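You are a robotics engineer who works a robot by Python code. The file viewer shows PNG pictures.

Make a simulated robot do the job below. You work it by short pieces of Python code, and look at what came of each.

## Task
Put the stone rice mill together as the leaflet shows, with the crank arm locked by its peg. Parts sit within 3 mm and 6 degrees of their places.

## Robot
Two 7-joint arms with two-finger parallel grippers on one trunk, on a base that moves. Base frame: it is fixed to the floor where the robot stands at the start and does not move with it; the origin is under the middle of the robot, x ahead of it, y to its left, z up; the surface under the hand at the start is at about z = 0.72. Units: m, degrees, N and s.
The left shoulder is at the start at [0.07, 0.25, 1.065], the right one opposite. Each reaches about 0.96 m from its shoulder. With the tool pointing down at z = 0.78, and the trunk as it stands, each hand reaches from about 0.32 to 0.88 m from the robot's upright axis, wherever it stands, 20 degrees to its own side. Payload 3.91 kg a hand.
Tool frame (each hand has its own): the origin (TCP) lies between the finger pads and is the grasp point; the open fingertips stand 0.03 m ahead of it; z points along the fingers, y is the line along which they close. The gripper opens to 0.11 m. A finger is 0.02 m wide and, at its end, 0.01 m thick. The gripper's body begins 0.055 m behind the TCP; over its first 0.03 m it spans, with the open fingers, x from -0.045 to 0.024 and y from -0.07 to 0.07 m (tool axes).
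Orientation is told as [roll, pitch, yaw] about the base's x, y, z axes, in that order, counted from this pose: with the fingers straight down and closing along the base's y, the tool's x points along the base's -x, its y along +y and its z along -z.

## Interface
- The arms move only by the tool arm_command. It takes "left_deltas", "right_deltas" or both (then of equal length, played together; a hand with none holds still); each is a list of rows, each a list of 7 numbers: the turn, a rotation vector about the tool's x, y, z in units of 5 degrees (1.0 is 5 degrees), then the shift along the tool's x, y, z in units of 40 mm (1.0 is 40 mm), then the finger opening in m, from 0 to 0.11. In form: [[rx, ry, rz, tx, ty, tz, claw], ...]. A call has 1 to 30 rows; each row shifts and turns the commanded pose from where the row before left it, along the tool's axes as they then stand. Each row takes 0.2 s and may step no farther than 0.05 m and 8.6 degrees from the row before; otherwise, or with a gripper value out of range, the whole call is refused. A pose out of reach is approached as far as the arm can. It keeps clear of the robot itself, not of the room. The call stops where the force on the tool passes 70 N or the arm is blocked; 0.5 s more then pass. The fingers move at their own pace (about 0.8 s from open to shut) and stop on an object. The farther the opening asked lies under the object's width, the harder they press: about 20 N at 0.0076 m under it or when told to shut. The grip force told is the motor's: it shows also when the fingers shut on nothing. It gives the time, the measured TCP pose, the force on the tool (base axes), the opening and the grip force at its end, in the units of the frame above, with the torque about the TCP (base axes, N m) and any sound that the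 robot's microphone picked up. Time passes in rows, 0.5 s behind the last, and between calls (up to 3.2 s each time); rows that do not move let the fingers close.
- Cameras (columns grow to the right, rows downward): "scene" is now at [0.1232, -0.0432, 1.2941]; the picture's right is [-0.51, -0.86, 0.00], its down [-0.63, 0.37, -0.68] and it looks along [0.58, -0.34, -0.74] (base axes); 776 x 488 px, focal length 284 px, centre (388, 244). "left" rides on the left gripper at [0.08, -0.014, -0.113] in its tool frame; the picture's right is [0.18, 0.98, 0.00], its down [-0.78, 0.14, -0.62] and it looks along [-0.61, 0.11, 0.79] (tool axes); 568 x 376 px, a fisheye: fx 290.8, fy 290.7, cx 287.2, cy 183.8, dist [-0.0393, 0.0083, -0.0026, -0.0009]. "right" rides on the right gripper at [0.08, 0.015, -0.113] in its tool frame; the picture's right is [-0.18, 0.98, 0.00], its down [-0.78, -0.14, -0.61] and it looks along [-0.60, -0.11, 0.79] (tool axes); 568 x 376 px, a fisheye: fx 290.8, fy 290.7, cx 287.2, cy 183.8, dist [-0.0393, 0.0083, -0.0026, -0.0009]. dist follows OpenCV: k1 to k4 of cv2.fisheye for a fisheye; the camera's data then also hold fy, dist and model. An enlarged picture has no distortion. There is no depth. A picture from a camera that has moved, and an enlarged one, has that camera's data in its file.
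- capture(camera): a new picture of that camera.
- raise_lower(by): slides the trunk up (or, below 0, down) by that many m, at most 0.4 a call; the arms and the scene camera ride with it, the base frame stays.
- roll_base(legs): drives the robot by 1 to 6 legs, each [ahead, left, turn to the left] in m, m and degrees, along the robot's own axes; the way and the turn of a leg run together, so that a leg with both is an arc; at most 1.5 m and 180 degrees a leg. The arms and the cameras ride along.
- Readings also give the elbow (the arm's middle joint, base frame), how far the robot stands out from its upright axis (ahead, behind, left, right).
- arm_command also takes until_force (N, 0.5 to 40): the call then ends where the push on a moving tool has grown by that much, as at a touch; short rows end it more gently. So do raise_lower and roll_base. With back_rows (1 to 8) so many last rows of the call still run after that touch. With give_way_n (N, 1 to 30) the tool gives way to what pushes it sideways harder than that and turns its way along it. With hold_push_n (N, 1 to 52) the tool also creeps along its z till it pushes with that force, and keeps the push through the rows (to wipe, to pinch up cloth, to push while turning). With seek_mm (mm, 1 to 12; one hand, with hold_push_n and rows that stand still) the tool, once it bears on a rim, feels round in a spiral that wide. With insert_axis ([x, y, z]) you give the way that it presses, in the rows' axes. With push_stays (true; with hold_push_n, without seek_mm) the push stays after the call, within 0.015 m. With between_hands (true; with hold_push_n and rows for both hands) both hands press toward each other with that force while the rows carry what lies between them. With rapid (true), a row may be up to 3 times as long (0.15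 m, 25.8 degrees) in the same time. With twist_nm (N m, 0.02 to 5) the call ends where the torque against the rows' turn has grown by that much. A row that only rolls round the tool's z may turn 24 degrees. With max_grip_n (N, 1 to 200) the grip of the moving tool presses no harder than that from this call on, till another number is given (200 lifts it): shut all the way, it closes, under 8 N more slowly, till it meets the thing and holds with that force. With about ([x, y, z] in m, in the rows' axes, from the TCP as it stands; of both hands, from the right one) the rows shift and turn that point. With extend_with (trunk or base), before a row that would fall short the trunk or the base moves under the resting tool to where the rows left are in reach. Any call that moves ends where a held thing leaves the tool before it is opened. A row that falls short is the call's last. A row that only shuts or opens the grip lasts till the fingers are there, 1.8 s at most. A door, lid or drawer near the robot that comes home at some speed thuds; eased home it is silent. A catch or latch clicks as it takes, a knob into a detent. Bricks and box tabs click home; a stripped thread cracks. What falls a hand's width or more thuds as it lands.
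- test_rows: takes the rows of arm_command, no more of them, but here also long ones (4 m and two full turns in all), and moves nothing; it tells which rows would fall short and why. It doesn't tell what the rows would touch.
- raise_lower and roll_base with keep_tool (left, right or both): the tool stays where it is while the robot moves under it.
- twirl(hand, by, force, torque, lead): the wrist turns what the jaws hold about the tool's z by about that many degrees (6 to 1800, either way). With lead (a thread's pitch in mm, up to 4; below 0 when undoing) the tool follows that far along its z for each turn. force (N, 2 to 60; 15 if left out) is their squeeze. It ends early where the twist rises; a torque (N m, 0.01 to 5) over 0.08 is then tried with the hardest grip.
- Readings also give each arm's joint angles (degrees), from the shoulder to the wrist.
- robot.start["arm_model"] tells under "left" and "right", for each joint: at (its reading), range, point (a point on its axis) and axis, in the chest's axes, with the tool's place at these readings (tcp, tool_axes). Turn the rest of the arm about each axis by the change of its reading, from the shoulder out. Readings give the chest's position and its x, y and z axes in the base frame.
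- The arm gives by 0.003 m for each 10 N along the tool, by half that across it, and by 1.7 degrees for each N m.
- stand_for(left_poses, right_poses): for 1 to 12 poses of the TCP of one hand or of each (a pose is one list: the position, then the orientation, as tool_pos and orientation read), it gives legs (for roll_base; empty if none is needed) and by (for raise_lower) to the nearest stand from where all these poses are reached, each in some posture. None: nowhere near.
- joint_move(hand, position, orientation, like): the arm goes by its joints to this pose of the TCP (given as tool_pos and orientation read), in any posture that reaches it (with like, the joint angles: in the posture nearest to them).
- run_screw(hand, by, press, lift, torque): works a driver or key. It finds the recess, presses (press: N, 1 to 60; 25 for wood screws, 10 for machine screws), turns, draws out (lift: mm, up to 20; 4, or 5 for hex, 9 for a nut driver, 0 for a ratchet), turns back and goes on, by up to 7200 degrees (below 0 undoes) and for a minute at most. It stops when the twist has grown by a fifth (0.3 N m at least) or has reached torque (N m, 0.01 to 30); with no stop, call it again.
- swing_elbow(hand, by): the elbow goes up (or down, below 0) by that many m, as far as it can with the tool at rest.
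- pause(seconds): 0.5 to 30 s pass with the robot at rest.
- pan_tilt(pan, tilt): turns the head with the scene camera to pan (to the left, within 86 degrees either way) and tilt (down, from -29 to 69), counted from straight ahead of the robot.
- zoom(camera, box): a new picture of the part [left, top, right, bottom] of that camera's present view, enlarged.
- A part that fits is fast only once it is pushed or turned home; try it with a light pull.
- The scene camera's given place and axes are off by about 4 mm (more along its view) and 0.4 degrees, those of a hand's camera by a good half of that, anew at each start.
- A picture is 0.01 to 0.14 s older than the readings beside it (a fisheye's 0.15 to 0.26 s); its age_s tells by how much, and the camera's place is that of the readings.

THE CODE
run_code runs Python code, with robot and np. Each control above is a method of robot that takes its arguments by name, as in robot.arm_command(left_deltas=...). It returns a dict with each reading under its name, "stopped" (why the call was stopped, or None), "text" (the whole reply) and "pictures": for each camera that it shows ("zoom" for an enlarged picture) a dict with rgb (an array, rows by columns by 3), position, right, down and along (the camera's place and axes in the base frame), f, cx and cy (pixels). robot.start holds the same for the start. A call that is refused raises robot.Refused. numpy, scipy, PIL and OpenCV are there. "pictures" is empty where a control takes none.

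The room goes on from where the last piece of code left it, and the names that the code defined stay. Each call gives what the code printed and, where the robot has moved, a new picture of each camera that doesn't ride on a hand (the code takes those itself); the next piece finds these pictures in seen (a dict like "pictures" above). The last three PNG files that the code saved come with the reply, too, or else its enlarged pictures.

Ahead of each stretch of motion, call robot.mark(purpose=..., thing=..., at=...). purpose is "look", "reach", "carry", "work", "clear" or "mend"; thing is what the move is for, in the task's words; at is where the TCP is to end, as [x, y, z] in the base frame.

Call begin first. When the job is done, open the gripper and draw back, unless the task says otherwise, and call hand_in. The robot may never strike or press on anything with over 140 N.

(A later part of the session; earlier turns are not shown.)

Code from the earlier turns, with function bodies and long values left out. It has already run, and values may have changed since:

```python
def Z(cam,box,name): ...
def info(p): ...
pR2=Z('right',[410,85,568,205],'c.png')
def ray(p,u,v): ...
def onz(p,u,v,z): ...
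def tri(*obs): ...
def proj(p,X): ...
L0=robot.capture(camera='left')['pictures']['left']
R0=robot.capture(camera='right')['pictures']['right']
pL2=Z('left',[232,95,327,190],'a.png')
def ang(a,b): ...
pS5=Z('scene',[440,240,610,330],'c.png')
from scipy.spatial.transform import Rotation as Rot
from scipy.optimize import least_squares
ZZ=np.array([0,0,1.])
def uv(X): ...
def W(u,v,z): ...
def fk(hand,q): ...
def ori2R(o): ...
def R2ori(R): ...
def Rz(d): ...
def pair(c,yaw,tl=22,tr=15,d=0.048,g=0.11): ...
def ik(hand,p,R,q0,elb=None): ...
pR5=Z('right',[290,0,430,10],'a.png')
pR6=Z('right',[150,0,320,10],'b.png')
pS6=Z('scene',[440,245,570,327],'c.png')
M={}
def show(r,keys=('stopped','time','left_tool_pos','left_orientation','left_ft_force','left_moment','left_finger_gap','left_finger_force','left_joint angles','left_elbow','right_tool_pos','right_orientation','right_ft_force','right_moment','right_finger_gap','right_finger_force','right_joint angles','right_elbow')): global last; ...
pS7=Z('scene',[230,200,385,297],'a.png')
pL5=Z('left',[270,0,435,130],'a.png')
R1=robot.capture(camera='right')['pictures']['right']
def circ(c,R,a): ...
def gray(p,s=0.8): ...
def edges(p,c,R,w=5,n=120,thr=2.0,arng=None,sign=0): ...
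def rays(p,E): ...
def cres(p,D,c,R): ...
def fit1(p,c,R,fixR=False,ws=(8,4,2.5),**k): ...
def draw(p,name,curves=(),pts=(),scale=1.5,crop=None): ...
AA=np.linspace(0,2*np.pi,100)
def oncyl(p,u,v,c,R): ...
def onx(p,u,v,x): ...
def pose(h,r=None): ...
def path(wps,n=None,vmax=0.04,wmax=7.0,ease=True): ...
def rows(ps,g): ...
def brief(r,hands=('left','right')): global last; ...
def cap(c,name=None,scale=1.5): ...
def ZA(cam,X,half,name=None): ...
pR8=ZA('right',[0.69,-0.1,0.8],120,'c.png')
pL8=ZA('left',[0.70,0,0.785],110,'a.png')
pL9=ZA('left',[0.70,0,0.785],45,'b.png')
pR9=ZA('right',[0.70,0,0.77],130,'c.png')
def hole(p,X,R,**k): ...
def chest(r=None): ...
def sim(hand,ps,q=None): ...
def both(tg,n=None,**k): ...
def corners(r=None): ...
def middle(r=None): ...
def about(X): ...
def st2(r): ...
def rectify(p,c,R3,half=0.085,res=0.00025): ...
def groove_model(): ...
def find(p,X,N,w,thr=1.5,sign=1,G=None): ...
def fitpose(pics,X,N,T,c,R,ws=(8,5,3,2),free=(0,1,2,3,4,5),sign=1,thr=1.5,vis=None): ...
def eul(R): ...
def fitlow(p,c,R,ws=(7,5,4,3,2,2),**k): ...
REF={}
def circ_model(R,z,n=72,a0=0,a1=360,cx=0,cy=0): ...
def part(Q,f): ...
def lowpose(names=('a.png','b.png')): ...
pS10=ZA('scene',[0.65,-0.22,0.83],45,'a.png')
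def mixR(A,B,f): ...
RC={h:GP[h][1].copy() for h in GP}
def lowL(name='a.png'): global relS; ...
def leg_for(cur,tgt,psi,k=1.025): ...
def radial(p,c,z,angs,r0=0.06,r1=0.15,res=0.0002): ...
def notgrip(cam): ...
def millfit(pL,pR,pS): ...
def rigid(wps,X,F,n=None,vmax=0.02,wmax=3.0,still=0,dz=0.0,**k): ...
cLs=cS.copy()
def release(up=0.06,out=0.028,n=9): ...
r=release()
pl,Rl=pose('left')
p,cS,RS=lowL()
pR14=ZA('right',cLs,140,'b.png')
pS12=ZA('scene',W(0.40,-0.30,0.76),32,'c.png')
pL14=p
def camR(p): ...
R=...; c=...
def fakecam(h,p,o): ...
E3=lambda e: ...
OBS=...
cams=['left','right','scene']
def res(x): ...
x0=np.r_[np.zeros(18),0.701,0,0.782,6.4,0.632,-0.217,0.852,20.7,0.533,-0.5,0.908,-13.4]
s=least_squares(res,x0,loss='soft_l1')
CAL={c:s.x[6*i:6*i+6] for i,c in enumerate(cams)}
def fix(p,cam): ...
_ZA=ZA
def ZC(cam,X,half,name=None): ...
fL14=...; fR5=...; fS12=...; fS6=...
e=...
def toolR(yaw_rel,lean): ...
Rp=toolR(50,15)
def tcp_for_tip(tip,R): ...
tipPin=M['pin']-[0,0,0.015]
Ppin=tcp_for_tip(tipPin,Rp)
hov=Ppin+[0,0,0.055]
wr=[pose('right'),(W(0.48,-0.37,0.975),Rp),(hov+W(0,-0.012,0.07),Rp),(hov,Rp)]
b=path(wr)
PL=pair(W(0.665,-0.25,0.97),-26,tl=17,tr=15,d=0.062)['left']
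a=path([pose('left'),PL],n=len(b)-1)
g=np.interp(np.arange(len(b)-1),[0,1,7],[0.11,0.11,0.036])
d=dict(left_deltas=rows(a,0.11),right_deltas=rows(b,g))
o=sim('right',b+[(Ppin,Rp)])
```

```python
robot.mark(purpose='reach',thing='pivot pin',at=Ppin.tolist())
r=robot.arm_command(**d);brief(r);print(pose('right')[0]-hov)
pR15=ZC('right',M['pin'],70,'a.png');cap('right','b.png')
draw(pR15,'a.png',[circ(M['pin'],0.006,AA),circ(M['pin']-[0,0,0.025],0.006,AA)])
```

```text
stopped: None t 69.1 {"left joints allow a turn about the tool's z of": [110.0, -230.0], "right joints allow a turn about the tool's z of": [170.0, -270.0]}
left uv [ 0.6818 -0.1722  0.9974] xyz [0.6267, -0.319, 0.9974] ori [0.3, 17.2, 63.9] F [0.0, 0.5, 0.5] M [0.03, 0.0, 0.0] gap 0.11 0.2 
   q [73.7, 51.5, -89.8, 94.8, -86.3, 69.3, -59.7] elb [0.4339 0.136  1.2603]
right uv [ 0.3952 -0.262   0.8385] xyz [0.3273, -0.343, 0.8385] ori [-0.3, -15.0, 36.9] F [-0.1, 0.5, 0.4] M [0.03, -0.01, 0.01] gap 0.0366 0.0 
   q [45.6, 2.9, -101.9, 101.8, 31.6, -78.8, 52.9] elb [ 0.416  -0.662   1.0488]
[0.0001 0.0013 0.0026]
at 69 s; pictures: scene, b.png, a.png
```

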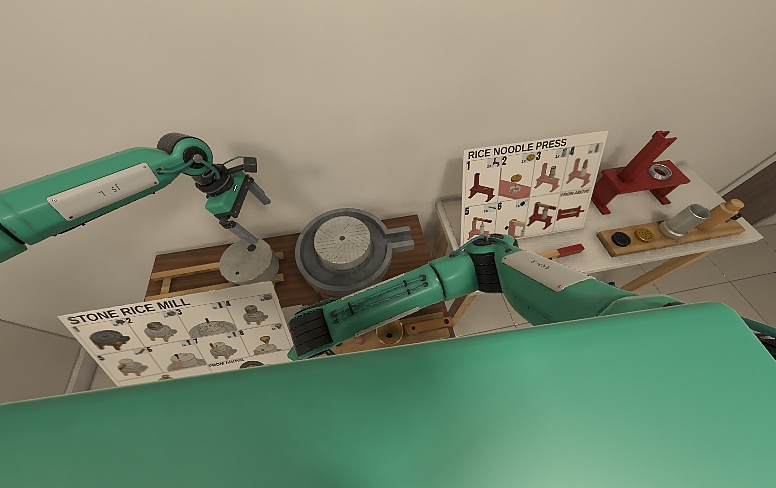

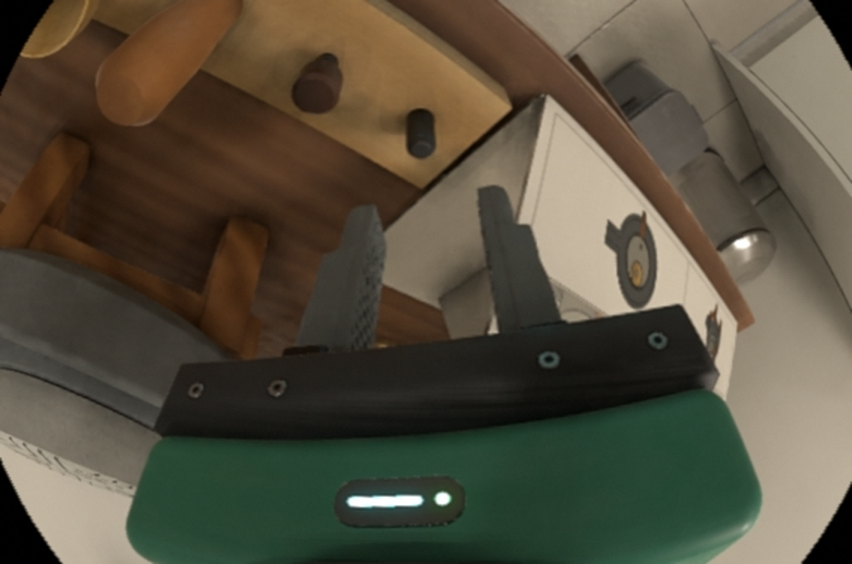

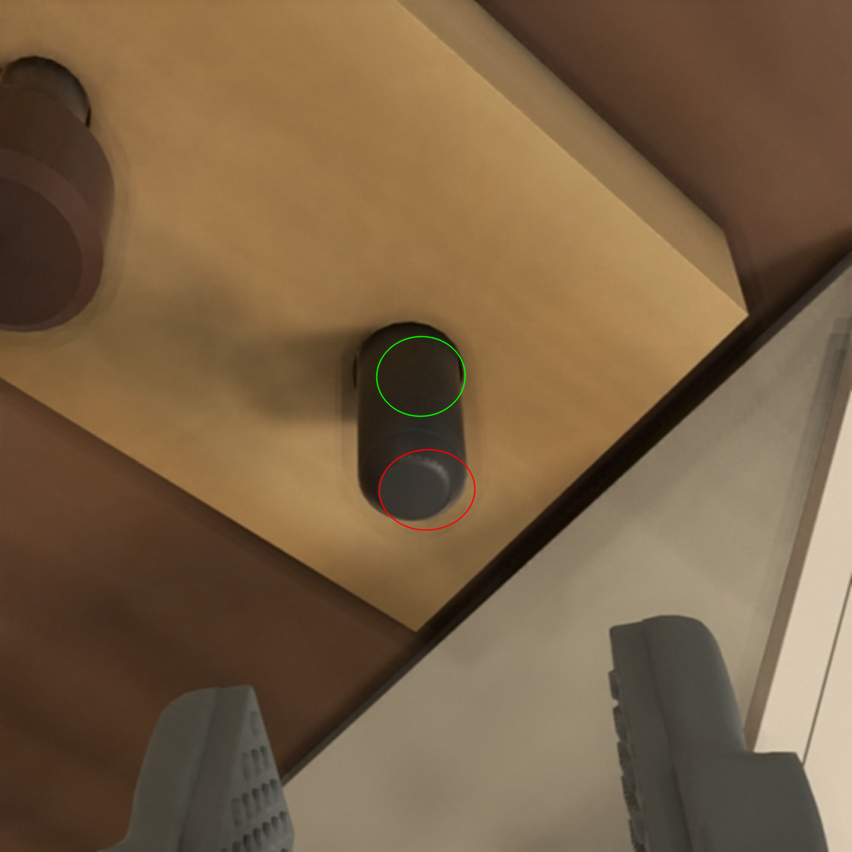

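```python
pr,Rr=pose('right');g=last['right_finger_gap']/2
for px,sy in (((250,685),-1),((610,628),1)):
    u,v=px[0]/1.5,px[1]/1.5;o,d=ray(pR15,u,v);o=Rr.T@(o-pr);d=Rr.T@d
    print('proj',proj(pR15,pr+Rr@[0.01,sy*g,0.03])*1.5,'on x=.01',o+d*(0.01-o[0])/d[0],'on z=.03',o+d*(0.03-o[2])/d[2])
pinT=onz(pR15,413/1.5,488/1.5,0.767);print(pinT,pinT-M['pin'],Rr.T@(pinT-M['pin']))
```

```text
proj [[261.4269 682.4199]] on x=.01 [ 0.01   -0.0195  0.0298] on z=.03 [ 0.0099 -0.0196  0.03  ]
proj [[604.4365 626.8312]] on x=.01 [0.01   0.0188 0.0295] on z=.03 [0.0097 0.0188 0.03  ]
[ 0.3338 -0.3413  0.767 ] [ 0.0004 -0.0017  0.0001] [ 0.0006 -0.0016 -0.0002]
at 69 s; pictures: none, as the robot has not moved
```

```python
c8=REF['L8'][0];print(np.array(pL9['position'])-c8)
im=np.asarray(pL9['rgb']).astype(float)[250:390,200:340];im=np.clip(im*5,0,255).astype(np.uint8)
q=dict(pL9);q['rgb']=im;q['cx']-=200;q['cy']-=250
draw(q,'a.png',[circ(c8,0.0073,AA),circ(c8-[0,0,0.02],0.0073,AA),circ(c8-[0,0,0.025],0.0073,AA)],scale=6)
q=dict(pL14);q['rgb']=np.clip(np.asarray(pL14['rgb']).astype(float)[200:265,240:305]*5,0,255).astype(np.uint8);q['cx']-=240;q['cy']-=200
draw(q,'b.png',[circ(cS,0.0073,AA),circ(cS-[0,0,0.02],0.0073,AA),circ(cS-[0,0,0.025],0.0073,AA)],scale=12)
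```

```text
[0.0335 0.0415 0.2405]
at 69 s; pictures: a.png, b.png
```

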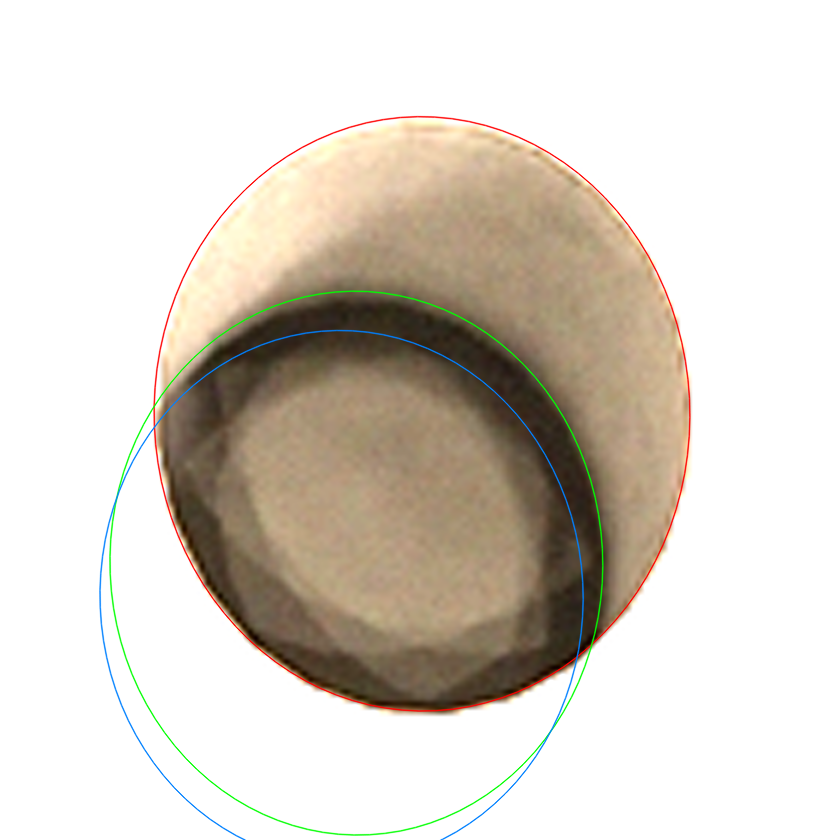

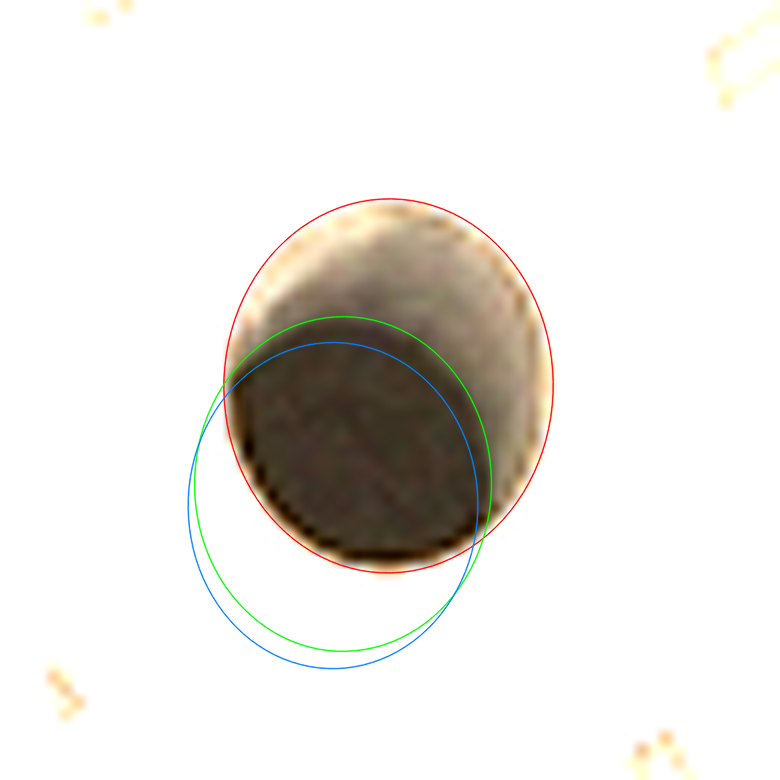

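```python
def go(h,wps,g,R0=None,extra=(),**k):
    pk={x:k.pop(x) for x in ('vmax','wmax','n','ease') if x in k}
    p0,R=pose(h);ps=path([(p0,R if R0 is None else R0)]+list(wps),**pk)
    gg=g(len(ps)-1) if callable(g) else g
    rw=rows(ps,gg)+[[0,0,0,0,0,0,float(x)] for x in extra]
    return robot.arm_command(**{h+'_deltas':rw},**k)
tipPin=pinT+0.0004*Rr[:,1]-[0,0,0.0155];Ppin=tcp_for_tip(tipPin,Rp)
robot.mark(purpose='reach',thing='pivot pin',at=Ppin.tolist())
r=go('right',[(Ppin,Rp)],lambda n:np.linspace(0.036,0.026,n),vmax=0.018);brief(r,['right']);print(pose('right')[0]-Ppin)
p=ZC('right',pinT-[0,0,0.01],50,'a.png')
```

```text
stopped: None t 70.6 {"right joints allow a turn about the tool's z of": [170.0, -270.0]}
right uv [ 0.3965 -0.2648  0.7793] xyz [0.328, -0.3461, 0.7793] ori [0.1, -14.9, 37.3] F [0.5, -0.2, 0.6] M [0.02, 0.0, -0.01] gap 0.0264 0.0 
   q [42.8, 3.0, -104.5, 94.4, 29.2, -71.6, 51.0] elb [ 0.4021 -0.6672  1.0358]
[ 0.0007 -0.0005 -0.0012]
at 71 s; pictures: scene, a.png
```

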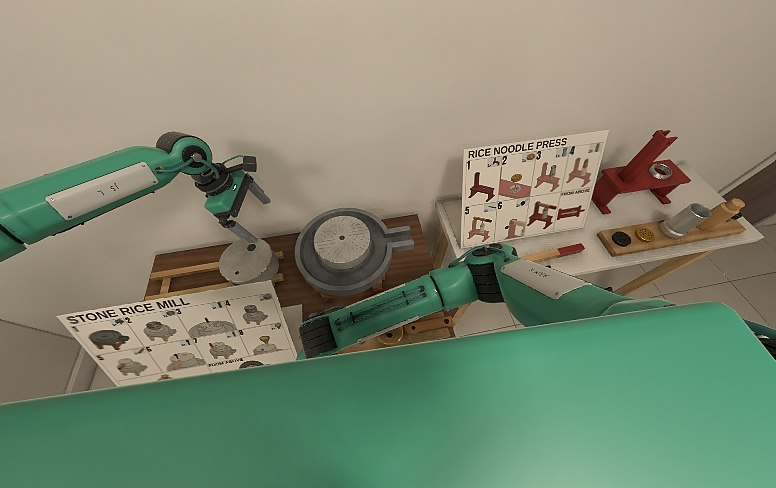

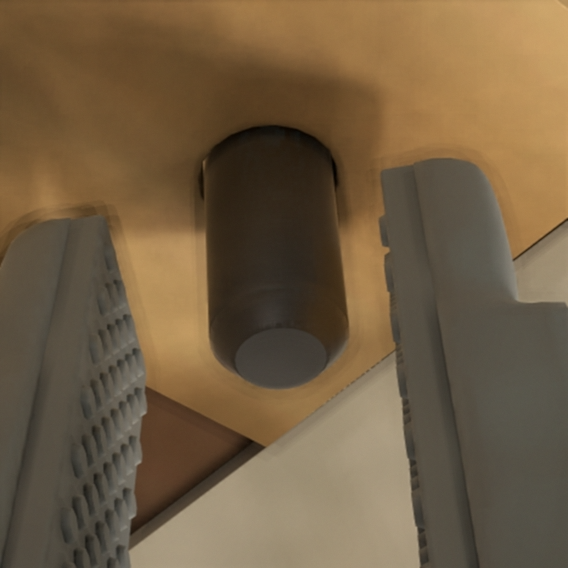

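```python
pr,Rr=pose('right')
top=onz(p,281,357,0.767);bs=onz(p,269,186,0.7415);print(top,bs,Rr.T@(top-pr),Rr.T@(bs-pr))
ey=float((Rr.T@((top+bs)/2-pr))[1]+0.0004);print(ey)
r=robot.arm_command(right_deltas=[[0,0,0,0,ey/0.04,0,0.02],[0,0,0,0,0,0,0.0],[0,0,0,0,0,0,0.0]]);brief(r,['right'])
pG=ZC('right',pinT-[0,0,0.01],50,'a.png')
robot.mark(purpose='carry',thing='pivot pin',at=(Ppin-pinT+[0.533,-0.501,0.93]).tolist())
if 0.009<r['right_finger_gap']<0.016:
    r=go('right',[(pose('right')[0]+[0,0,0.04],Rp)],0.0,R0=Rp,vmax=0.012);brief(r,['right'])
    p=ZC('right',pinT+[0,0,0.02],50,'b.png')
```

```text
[ 0.3298 -0.3435  0.767 ] [ 0.3312 -0.3427  0.7415] [0.0002 0.0009 0.0127] [0.0053 0.0007 0.0377]
0.0012129698697417237
stopped: None t 71.7 {'left_mean force': [-0.04, -0.1, 0.04], 'right_mean force': [-0.08, -0.17, 0.18], "right joints allow a turn about the tool's z of": [170.0, -270.0]}
right uv [ 0.3959 -0.262   0.7789] xyz [0.328, -0.3432, 0.7789] ori [0.1, -14.8, 37.3] F [-0.7, -0.6, 0.0] M [-0.02, 0.0, 0.0] gap 0.0129 20.0 
   q [42.7, 2.8, -104.5, 94.2, 29.1, -71.7, 51.0] elb [ 0.4021 -0.6631  1.0339]
stopped: None t 73.3 {"right joints allow a turn about the tool's z of": [170.0, -270.0]}
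right uv [ 0.3955 -0.2645  0.8205] xyz [0.3271, -0.3456, 0.8205] ori [0.2, -14.8, 37.3] F [-0.3, -0.6, -0.4] M [0.02, 0.0, 0.03] gap 0.0129 19.8 
   q [44.6, 3.3, -102.3, 99.8, 31.0, -76.7, 51.6] elb [ 0.4134 -0.6686  1.0465]
at 73 s; pictures: scene, a.png, b.png
```

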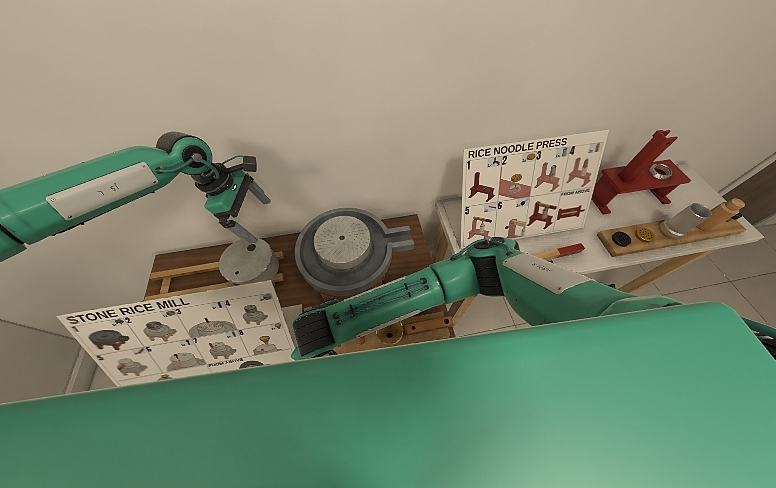

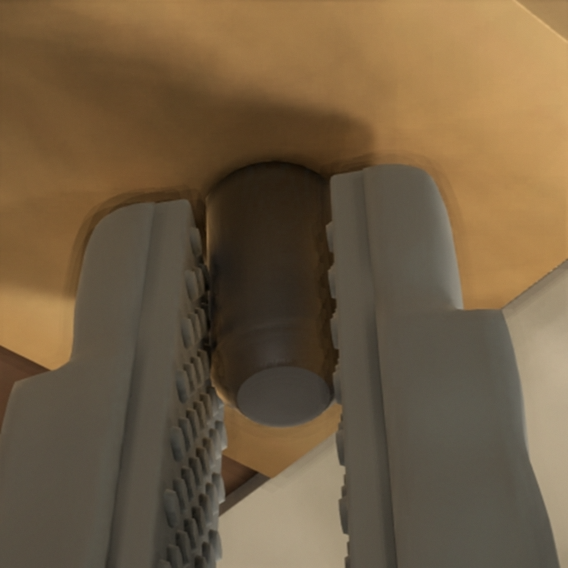

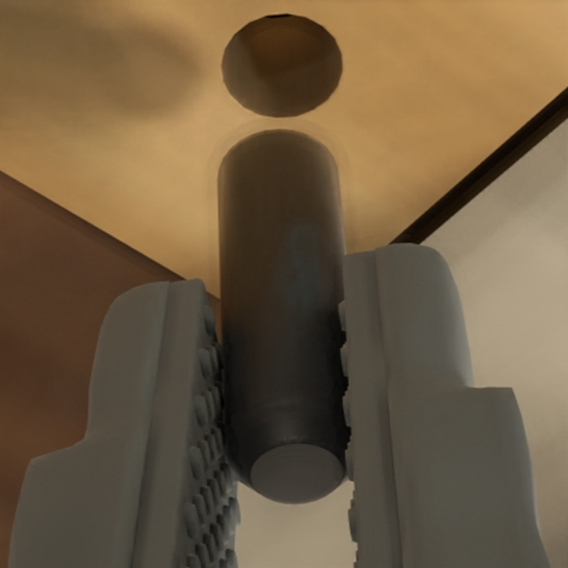

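```python
pinRel=np.array([0.0002,-0.0004,0.0127]);cH=np.array([0.533,-0.5009,0.9088])
tg=cH+[0,0,0.045+0.010]-Rp@pinRel
robot.mark(purpose='carry',thing='pivot pin',at=(tg-[0,0,0.03]).tolist())
r=go('right',[(W(0.402,-0.285,0.91),Rp),(W(0.48,-0.345,0.99),Rp),(tg+W(-0.03,0,0.014),Rp),(tg,Rp)],0.0,R0=Rp,vmax=0.035);brief(r,['right']);print(pose('right')[0]-tg)
pR16=ZC('right',cH+[0,0,0.02],55,'a.png');pS14=ZC('scene',cH+[0,0,0.02],40,'b.png');pR17=ZC('right',cH,130,'c.png')
```

```text
stopped: None t 76.4 {"right joints allow a turn about the tool's z of": [180.0, -210.0]}
right uv [ 0.6303 -0.3706  0.9754] xyz [0.5325, -0.501, 0.9754] ori [0.1, -14.8, 37.3] F [-0.1, 0.7, 1.1] M [0.01, -0.01, -0.02] gap 0.0129 20.5 
   q [63.3, 16.0, -83.2, 95.7, 58.0, -77.8, 24.9] elb [ 0.4765 -0.7613  1.1595]
[ 0.0022  0.0015 -0.0007]
at 76 s; pictures: scene, a.png, b.png, c.png
```

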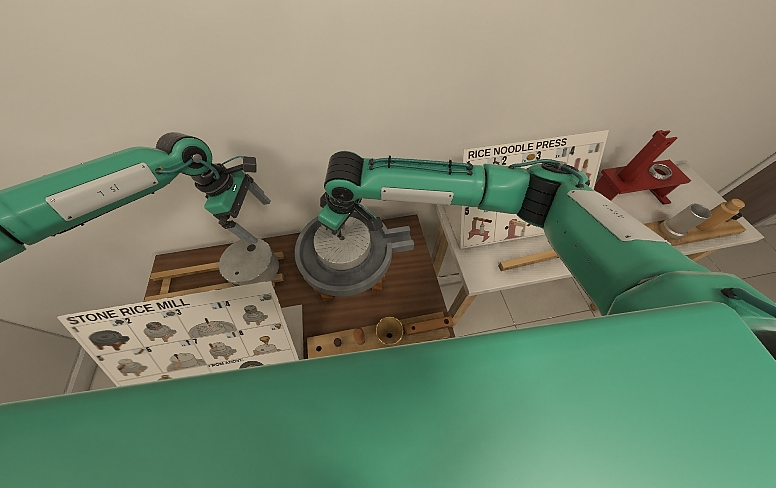

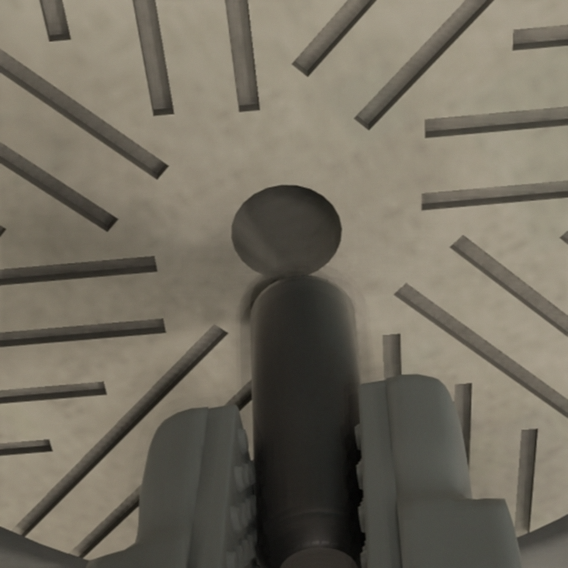

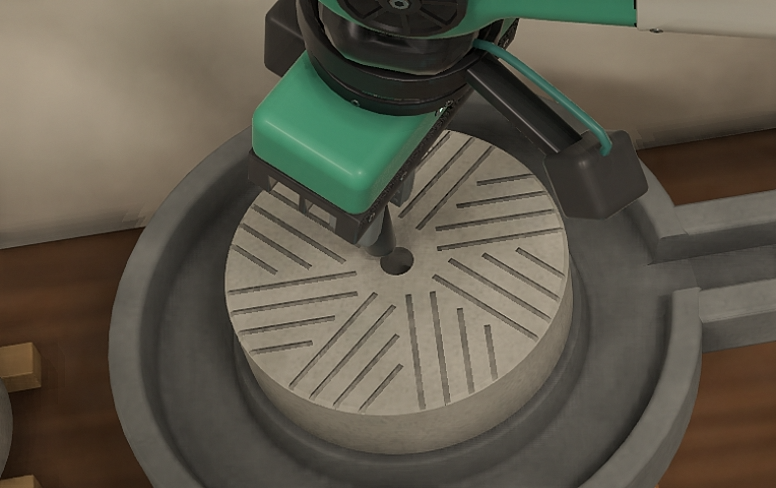

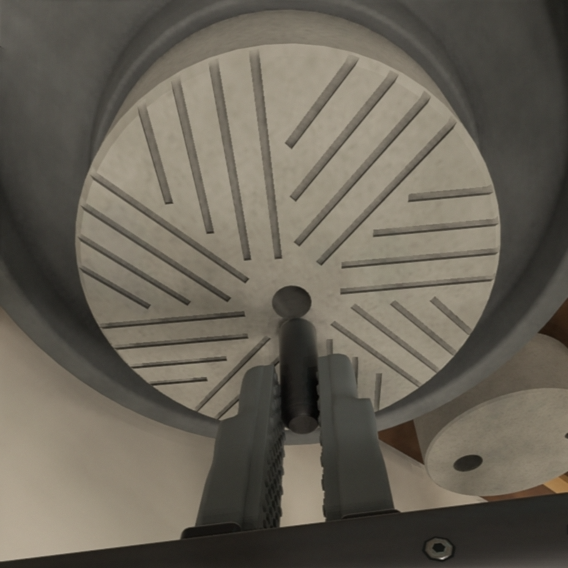

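```python
pr,Rr=pose('right')
cR,R_,e=fitlow(pR17,cH,Rz(-13.4));print('R',cR,eul(R_),e)
cSs,R_,e=fitlow(pS14,cH,Rz(-13.4));print('S',cSs,eul(R_),e)
pS15=ZC('scene',cH+[0,0,0.015],14)
ax=Rr@Rp.T@ZZ;top=pr+Rr@pinRel;print('pin top',top,'axis',ax)
def cyl(top,ax,spec): return [circ(top-ax*d,R,AA) for d,R in spec]
spec=[(0,0.0045),(0.005,0.0068),(0.040,0.0068),(0.045,0.0068)]
pR16=ZC('right',cH+[0,0,0.028],55)
draw(pR16,'a.png',cyl(top,ax,spec)+[circ(cR,0.0073,AA)],scale=1.8)
draw(pS15,'b.png',cyl(top+cSs-cR,ax,spec)+[circ(cSs,0.0073,AA)],scale=1.5)
print(top-cR)
```

```text
R [ 0.5324 -0.5003  0.911 ] [ -0.01  -0.04 -13.48] (556, 0.22)
S [ 0.5334 -0.4999  0.9087] [  0.02  -0.05 -13.46] (557, 0.23)
pin top [ 0.5352 -0.4995  0.9631] axis [0.0038 0.0008 1.    ]
[0.0027 0.0008 0.0521]
at 76 s; pictures: a.png, b.png
```

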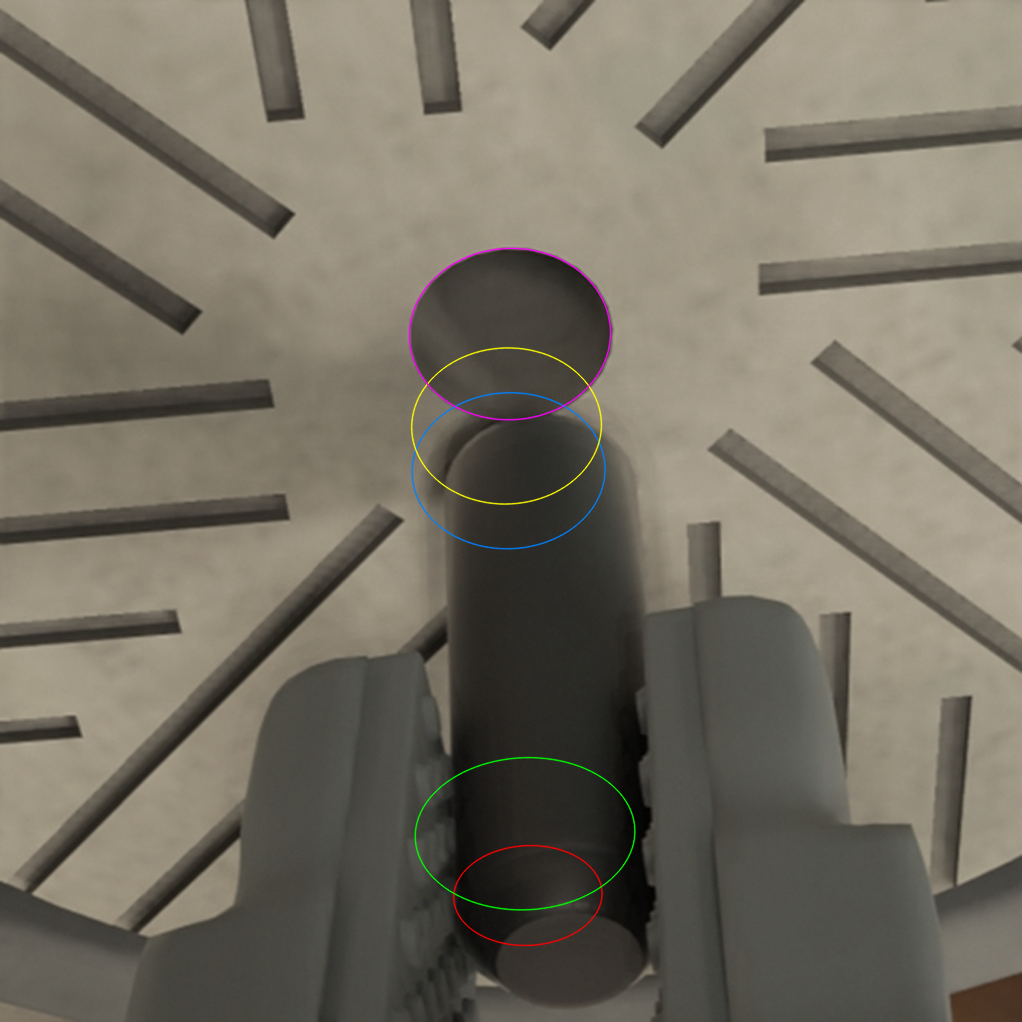

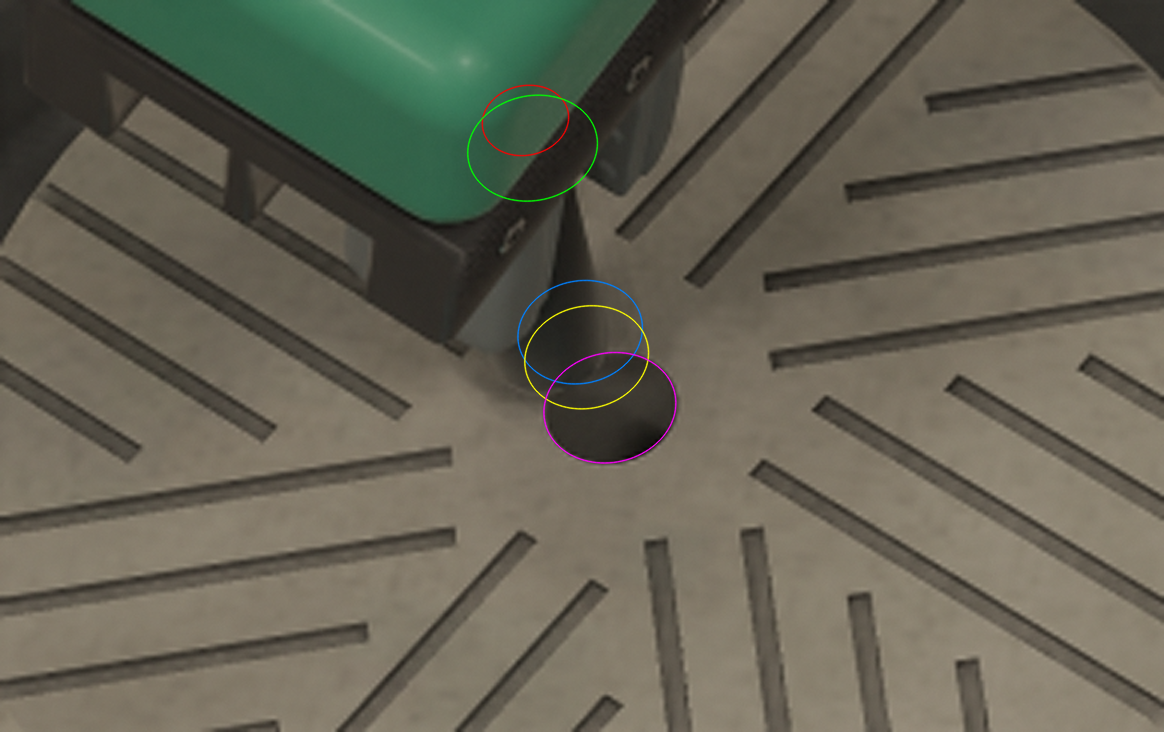

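```python
rz=robot.zoom(camera='right',box=[200,80,320,200]);q=rz['pictures']['zoom']
print(Rr.T@(np.array(q['position'])-pr));print(Rr.T@camR(q))
print({k:v for k,v in rz.items() if k not in('pictures','text')})
q0=robot.start['pictures'];print(q0.keys())
for nm,q,pp,oo in [('R0',R0,[0.4256,-0.5484,1.0971],[0.2,0.1,0.0]),('R1',R1,[0.3793,-0.7741,1.2973],[0,0.1,-13.3]),('R9',pR9,[0.6668,-0.075,0.8865],[0.3,-14.8,67.3]),('R8',pR8,[0.6009,-0.1781,1.1094],[0,-15.1,66.7]),('R14',pR14,[0.4662,-0.5479,0.9734],[-0.1,-12.0,35.8]),('L0',L0,[0.5012,-0.0193,1.141],[0.1,0.1,0]),('L8',pL8,[0.7316,0.0763,0.8853],[0,22.2,67.1]),('L14',pL14,[0.5993,-0.4514,0.9657],[-0.2,20,35.7])]:
    Q=ori2R(oo);print(nm,Q.T@(np.array(q['position'])-pp),Q.T@q['along'],Q.T@q['right'])
```

```text
[ 0.0801  0.0158 -0.114 ]
[[-0.1783 -0.7759 -0.6051]
 [ 0.9839 -0.1399 -0.1107]
 [ 0.0013 -0.6152  0.7883]]
{'stopped': None, '4.37 times; it has an f, cx and cy of its own': ''}
dict_keys(['scene', 'right', 'left'])
R0 [ 0.0805  0.0152 -0.1125] [-0.6056 -0.111   0.788 ] [-0.1792  0.9838  0.0007]
R1 [ 0.0797  0.0146 -0.1135] [-0.6065 -0.1083  0.7876] [-0.1785  0.9839 -0.0021]
R9 [ 0.0815  0.0141 -0.1115] [-0.6054 -0.1117  0.7881] [-0.1792  0.9838  0.0018]
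R8 [ 0.0787  0.0144 -0.1134] [-0.6043 -0.109   0.7893] [-0.1781  0.984  -0.0004]
R14 [ 0.0804  0.0121 -0.1125] [-0.6045 -0.1107  0.7889] [-0.1805  0.9836 -0.0004]
L0 [ 0.0815 -0.0153 -0.1159] [-0.6067  0.1083  0.7874] [0.1779 0.9841 0.0017]
L8 [ 0.0808 -0.0163 -0.1145] [-0.6056  0.1097  0.7881] [0.1786 0.9839 0.0003]
L14 [ 0.0825 -0.015  -0.1143] [-0.6034  0.1105  0.7898] [ 0.1777  0.9841 -0.0017]
at 76 s; pictures: 209_zoom.png
```

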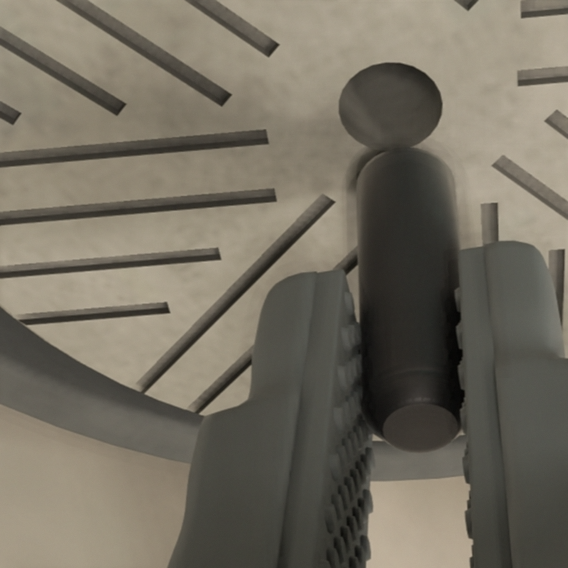

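```python
def hline(p,u,v,c):
    """signed horizontal distance of vertical axis c from the ray, and its normal"""
    o,d=ray(p,u,v);n=np.array([-d[1],d[0]]);n/=np.linalg.norm(n);return n,n@(o[:2]-np.array(c[:2]))
def un(x,s): return (x+.5)/s-.5
nl,dl=hline(pR16,un(447,1.8),un(500,1.8),cR);nr,dr=hline(pR16,un(638,1.8),un(500,1.8),cR);print(nl,dl,nr,dr,'dia',abs(dl-dr))
rad=abs(dl-dr)/2
for px in [(580,200),(596,280),(606,335)]: print(hline(pS15,un(px[0],1.5),un(px[1],1.5),cSs))
ns,ds=hline(pS15,un(596,1.5),un(280,1.5),cSs)
off=np.linalg.solve(np.array([(nl+nr)/2,ns]),[(dl+dr)/2,ds+rad]);print('pin minus hole',off)
t2=oncyl(pR16,un(540,1.8),un(419,1.8),cR[:2]+off,rad);print('low edge',t2-cR)
o,d=ray(pR16,un(569,1.8),un(959,1.8));t=((cR[:2]+off-o[:2])@d[:2])/(d[:2]@d[:2]);topm=o+t*d;print('top',topm-cR)
spec=[(0,0.0045),(0.005,rad),(0.036,rad),(0.040,rad)]
draw(pR16,'a.png',cyl(topm,ZZ,spec)+[circ(cR,0.0073,AA)],scale=1.8)
draw(pS15,'b.png',cyl(topm+cSs-cR,ZZ,spec)+[circ(cSs,0.0073,AA)],scale=1.5)
```

```text
[-0.445   0.8956] -0.004825652275685872 [-0.548   0.8365] 0.008125185586713561 dia 0.012950837862399433
(array([0.1371, 0.9906]), np.float64(-0.0023505309855368197))
(array([0.1362, 0.9907]), np.float64(-0.0019465658249925397))
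(array([0.1353, 0.9908]), np.float64(-0.0015555683924426149))
pin minus hole [0.0038 0.0041]
low edge [-0.002   0.001   0.0114]
top [0.0038 0.004  0.0552]
at 76 s; pictures: a.png, b.png
```

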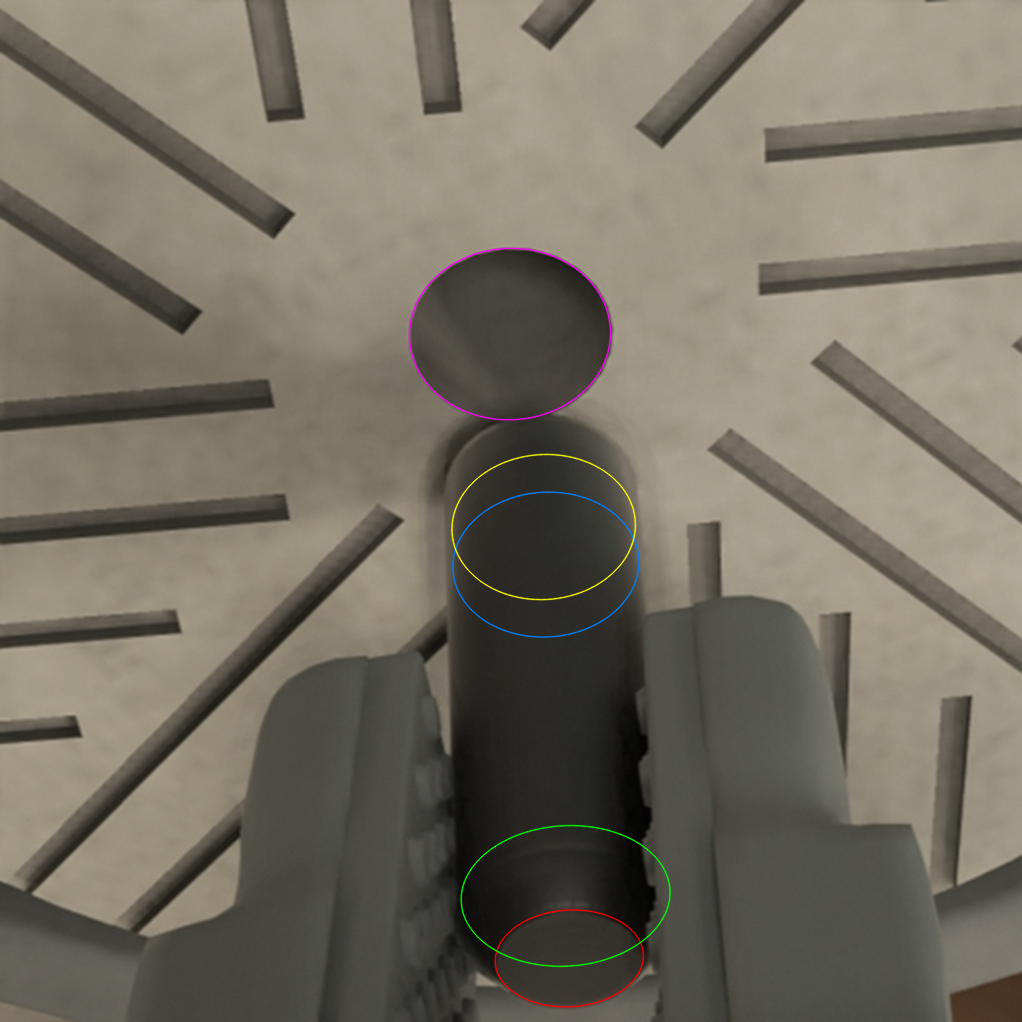

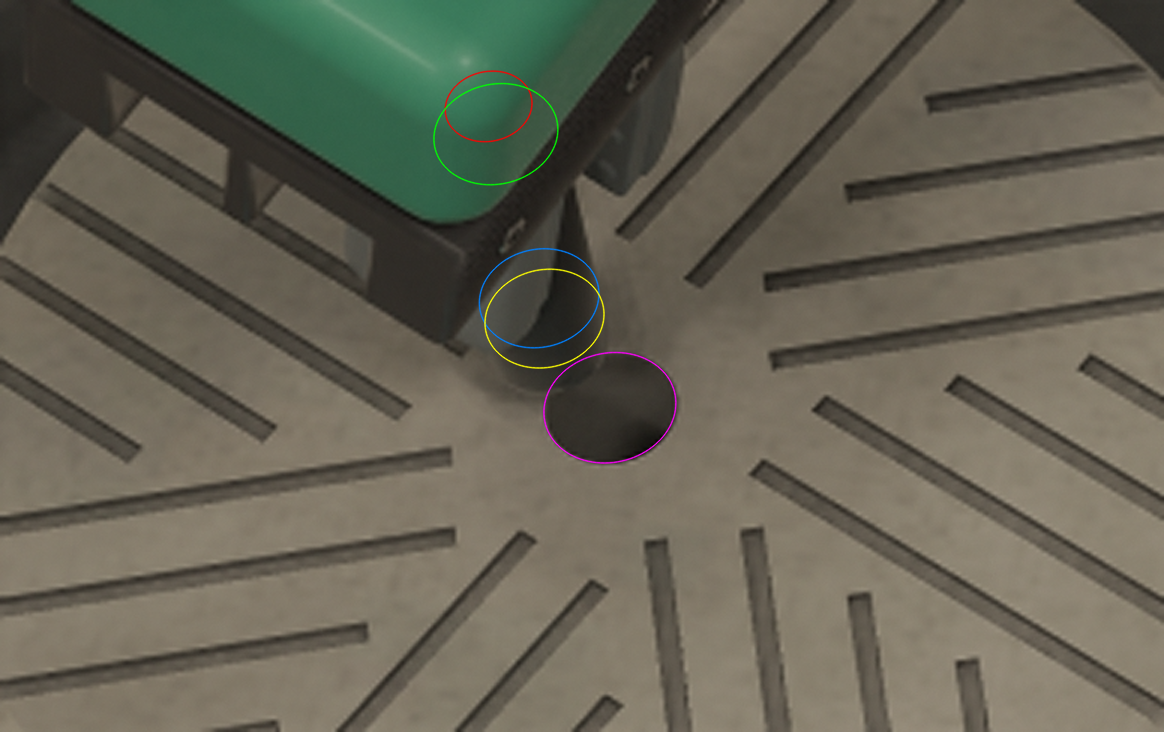

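```python
def rel(h,offs,g,R,**k):
    ps=[(np.zeros(3),R)]+[(np.array(o,float),R) for o in offs]
    return robot.arm_command(**{h+'_deltas':rows(ps,g)},**k)
r=rel('right',[[-0.002,-0.0023,-0.003],[-0.0038,-0.0043,-0.007],[-0.0038,-0.0043,-0.009]],0.0,Rp);brief(r,['right'])
pR17=ZC('right',cH,130);cR,R_,e=fitlow(pR17,cH,Rz(-13.4));print('R',cR,e)
pS14=ZC('scene',cH+[0,0,0.02],40);cSs,R_,e=fitlow(pS14,cH,Rz(-13.4));print('S',cSs,e)
pR16=ZC('right',cH+[0,0,0.015],45);pS15=ZC('scene',cH+[0,0,0.015],14)
draw(pR16,'a.png',[circ(cR,0.0073,AA),circ(cR+[0,0,0.0024],0.0064,AA)],scale=1.5)
draw(pS15,'b.png',[circ(cSs,0.0073,AA),circ(cSs+[0,0,0.0024],0.0064,AA)],scale=1.5)
```

```text
stopped: None t 77.2 {"right joints allow a turn about the tool's z of": [180.0, -210.0]}
right uv [ 0.6259 -0.375   0.9671] xyz [0.5273, -0.5044, 0.9671] ori [0.2, -14.8, 37.3] F [0.1, 0.8, 0.1] M [0.03, 0.01, -0.01] gap 0.0129 20.5 
   q [62.5, 16.7, -83.6, 96.1, 57.4, -77.2, 24.8] elb [ 0.4747 -0.7638  1.1575]
R [ 0.533  -0.4998  0.9062] (523, 0.01)
S [ 0.5332 -0.5     0.9094] (526, 0.24)
at 77 s; pictures: scene, a.png, b.png
```

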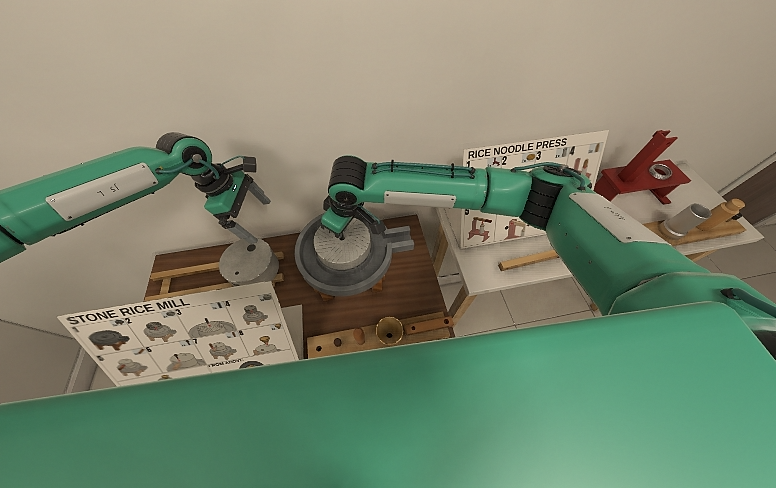

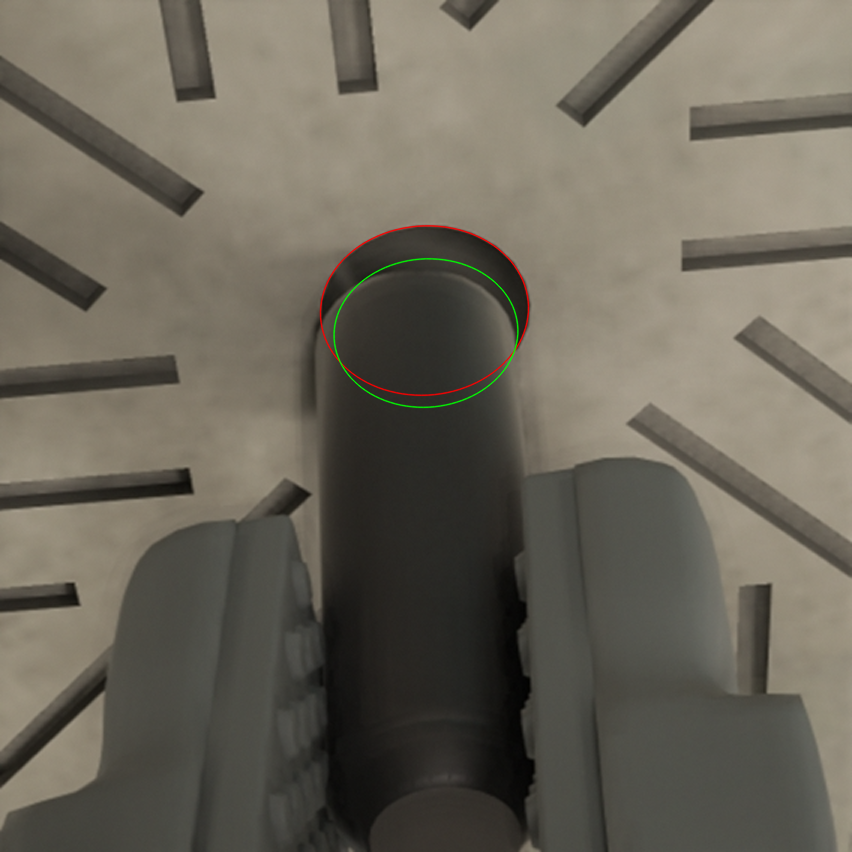

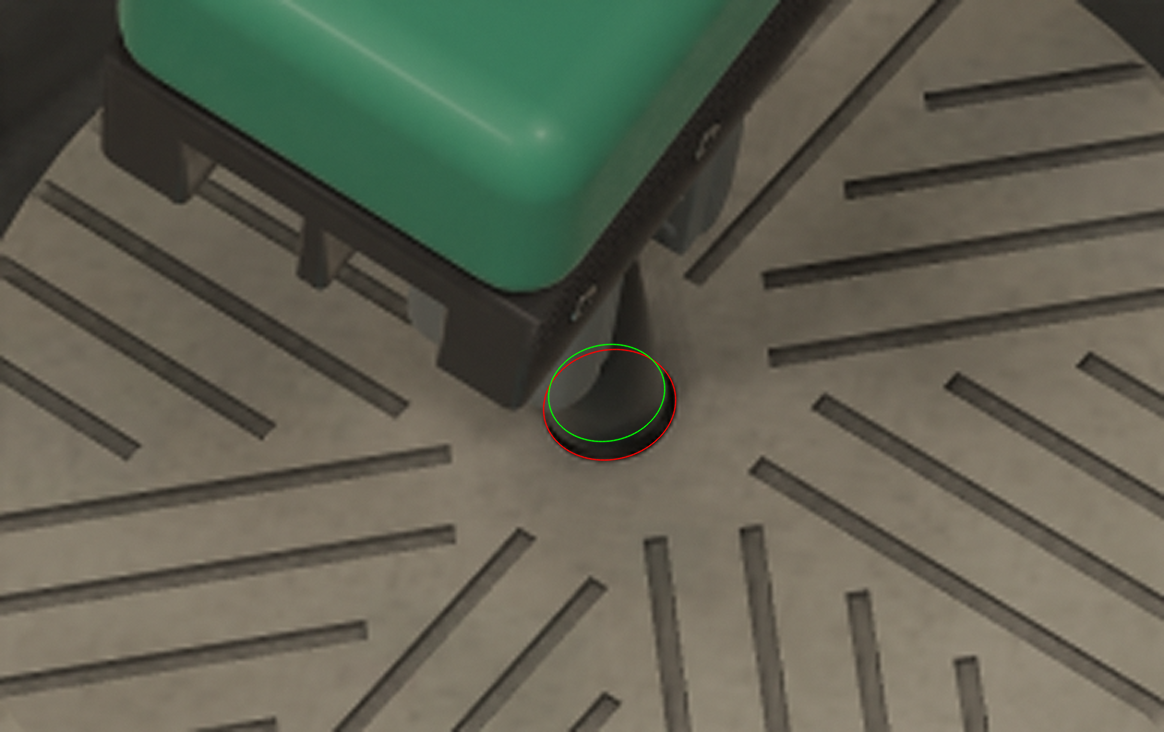

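```python
dy=Rp[:,1]*0.0007
z0=last['right_tool_pos'][2]
r=rel('right',[dy+[0,0,-z] for z in np.r_[0.001,np.arange(0.004,0.029,0.003)]],0.0,Rp,until_force=6);brief(r,['right']);print(z0-r['right_tool_pos'][2])
pR17=ZC('right',cH,130,'a.png');cR2,R_,e=fitlow(pR17,cH,Rz(-13.4));print('camera sank by',(pR16['position'][2]-cR[2])-(pR17['position'][2]-cR2[2]))
```

```text
stopped: stopped in row 9 (right hand): the force on the tool changed by as much as was asked; the commanded pose now lies on the row's line, as far along as the tool got t 79.5 {"right joints allow a turn about the tool's z of": [180.0, -210.0], 'stopped in row 9 (right hand)': "the force on the tool changed by as much as was asked; the commanded pose now lies on the row's line, as far along as the tool got"}
right uv [ 0.6268 -0.3755  0.948 ] xyz [0.528, -0.505, 0.948] ori [0.1, -14.8, 37.3] F [0.2, 0.4, 0.2] M [0.0, -0.04, 0.0] gap 0.0129 20.6 
   q [61.1, 16.7, -84.2, 95.0, 56.0, -75.7, 24.3] elb [ 0.4691 -0.7646  1.1496]
0.019100000000000006
camera sank by 0.02111087028244829
at 79 s; pictures: scene, a.png
```

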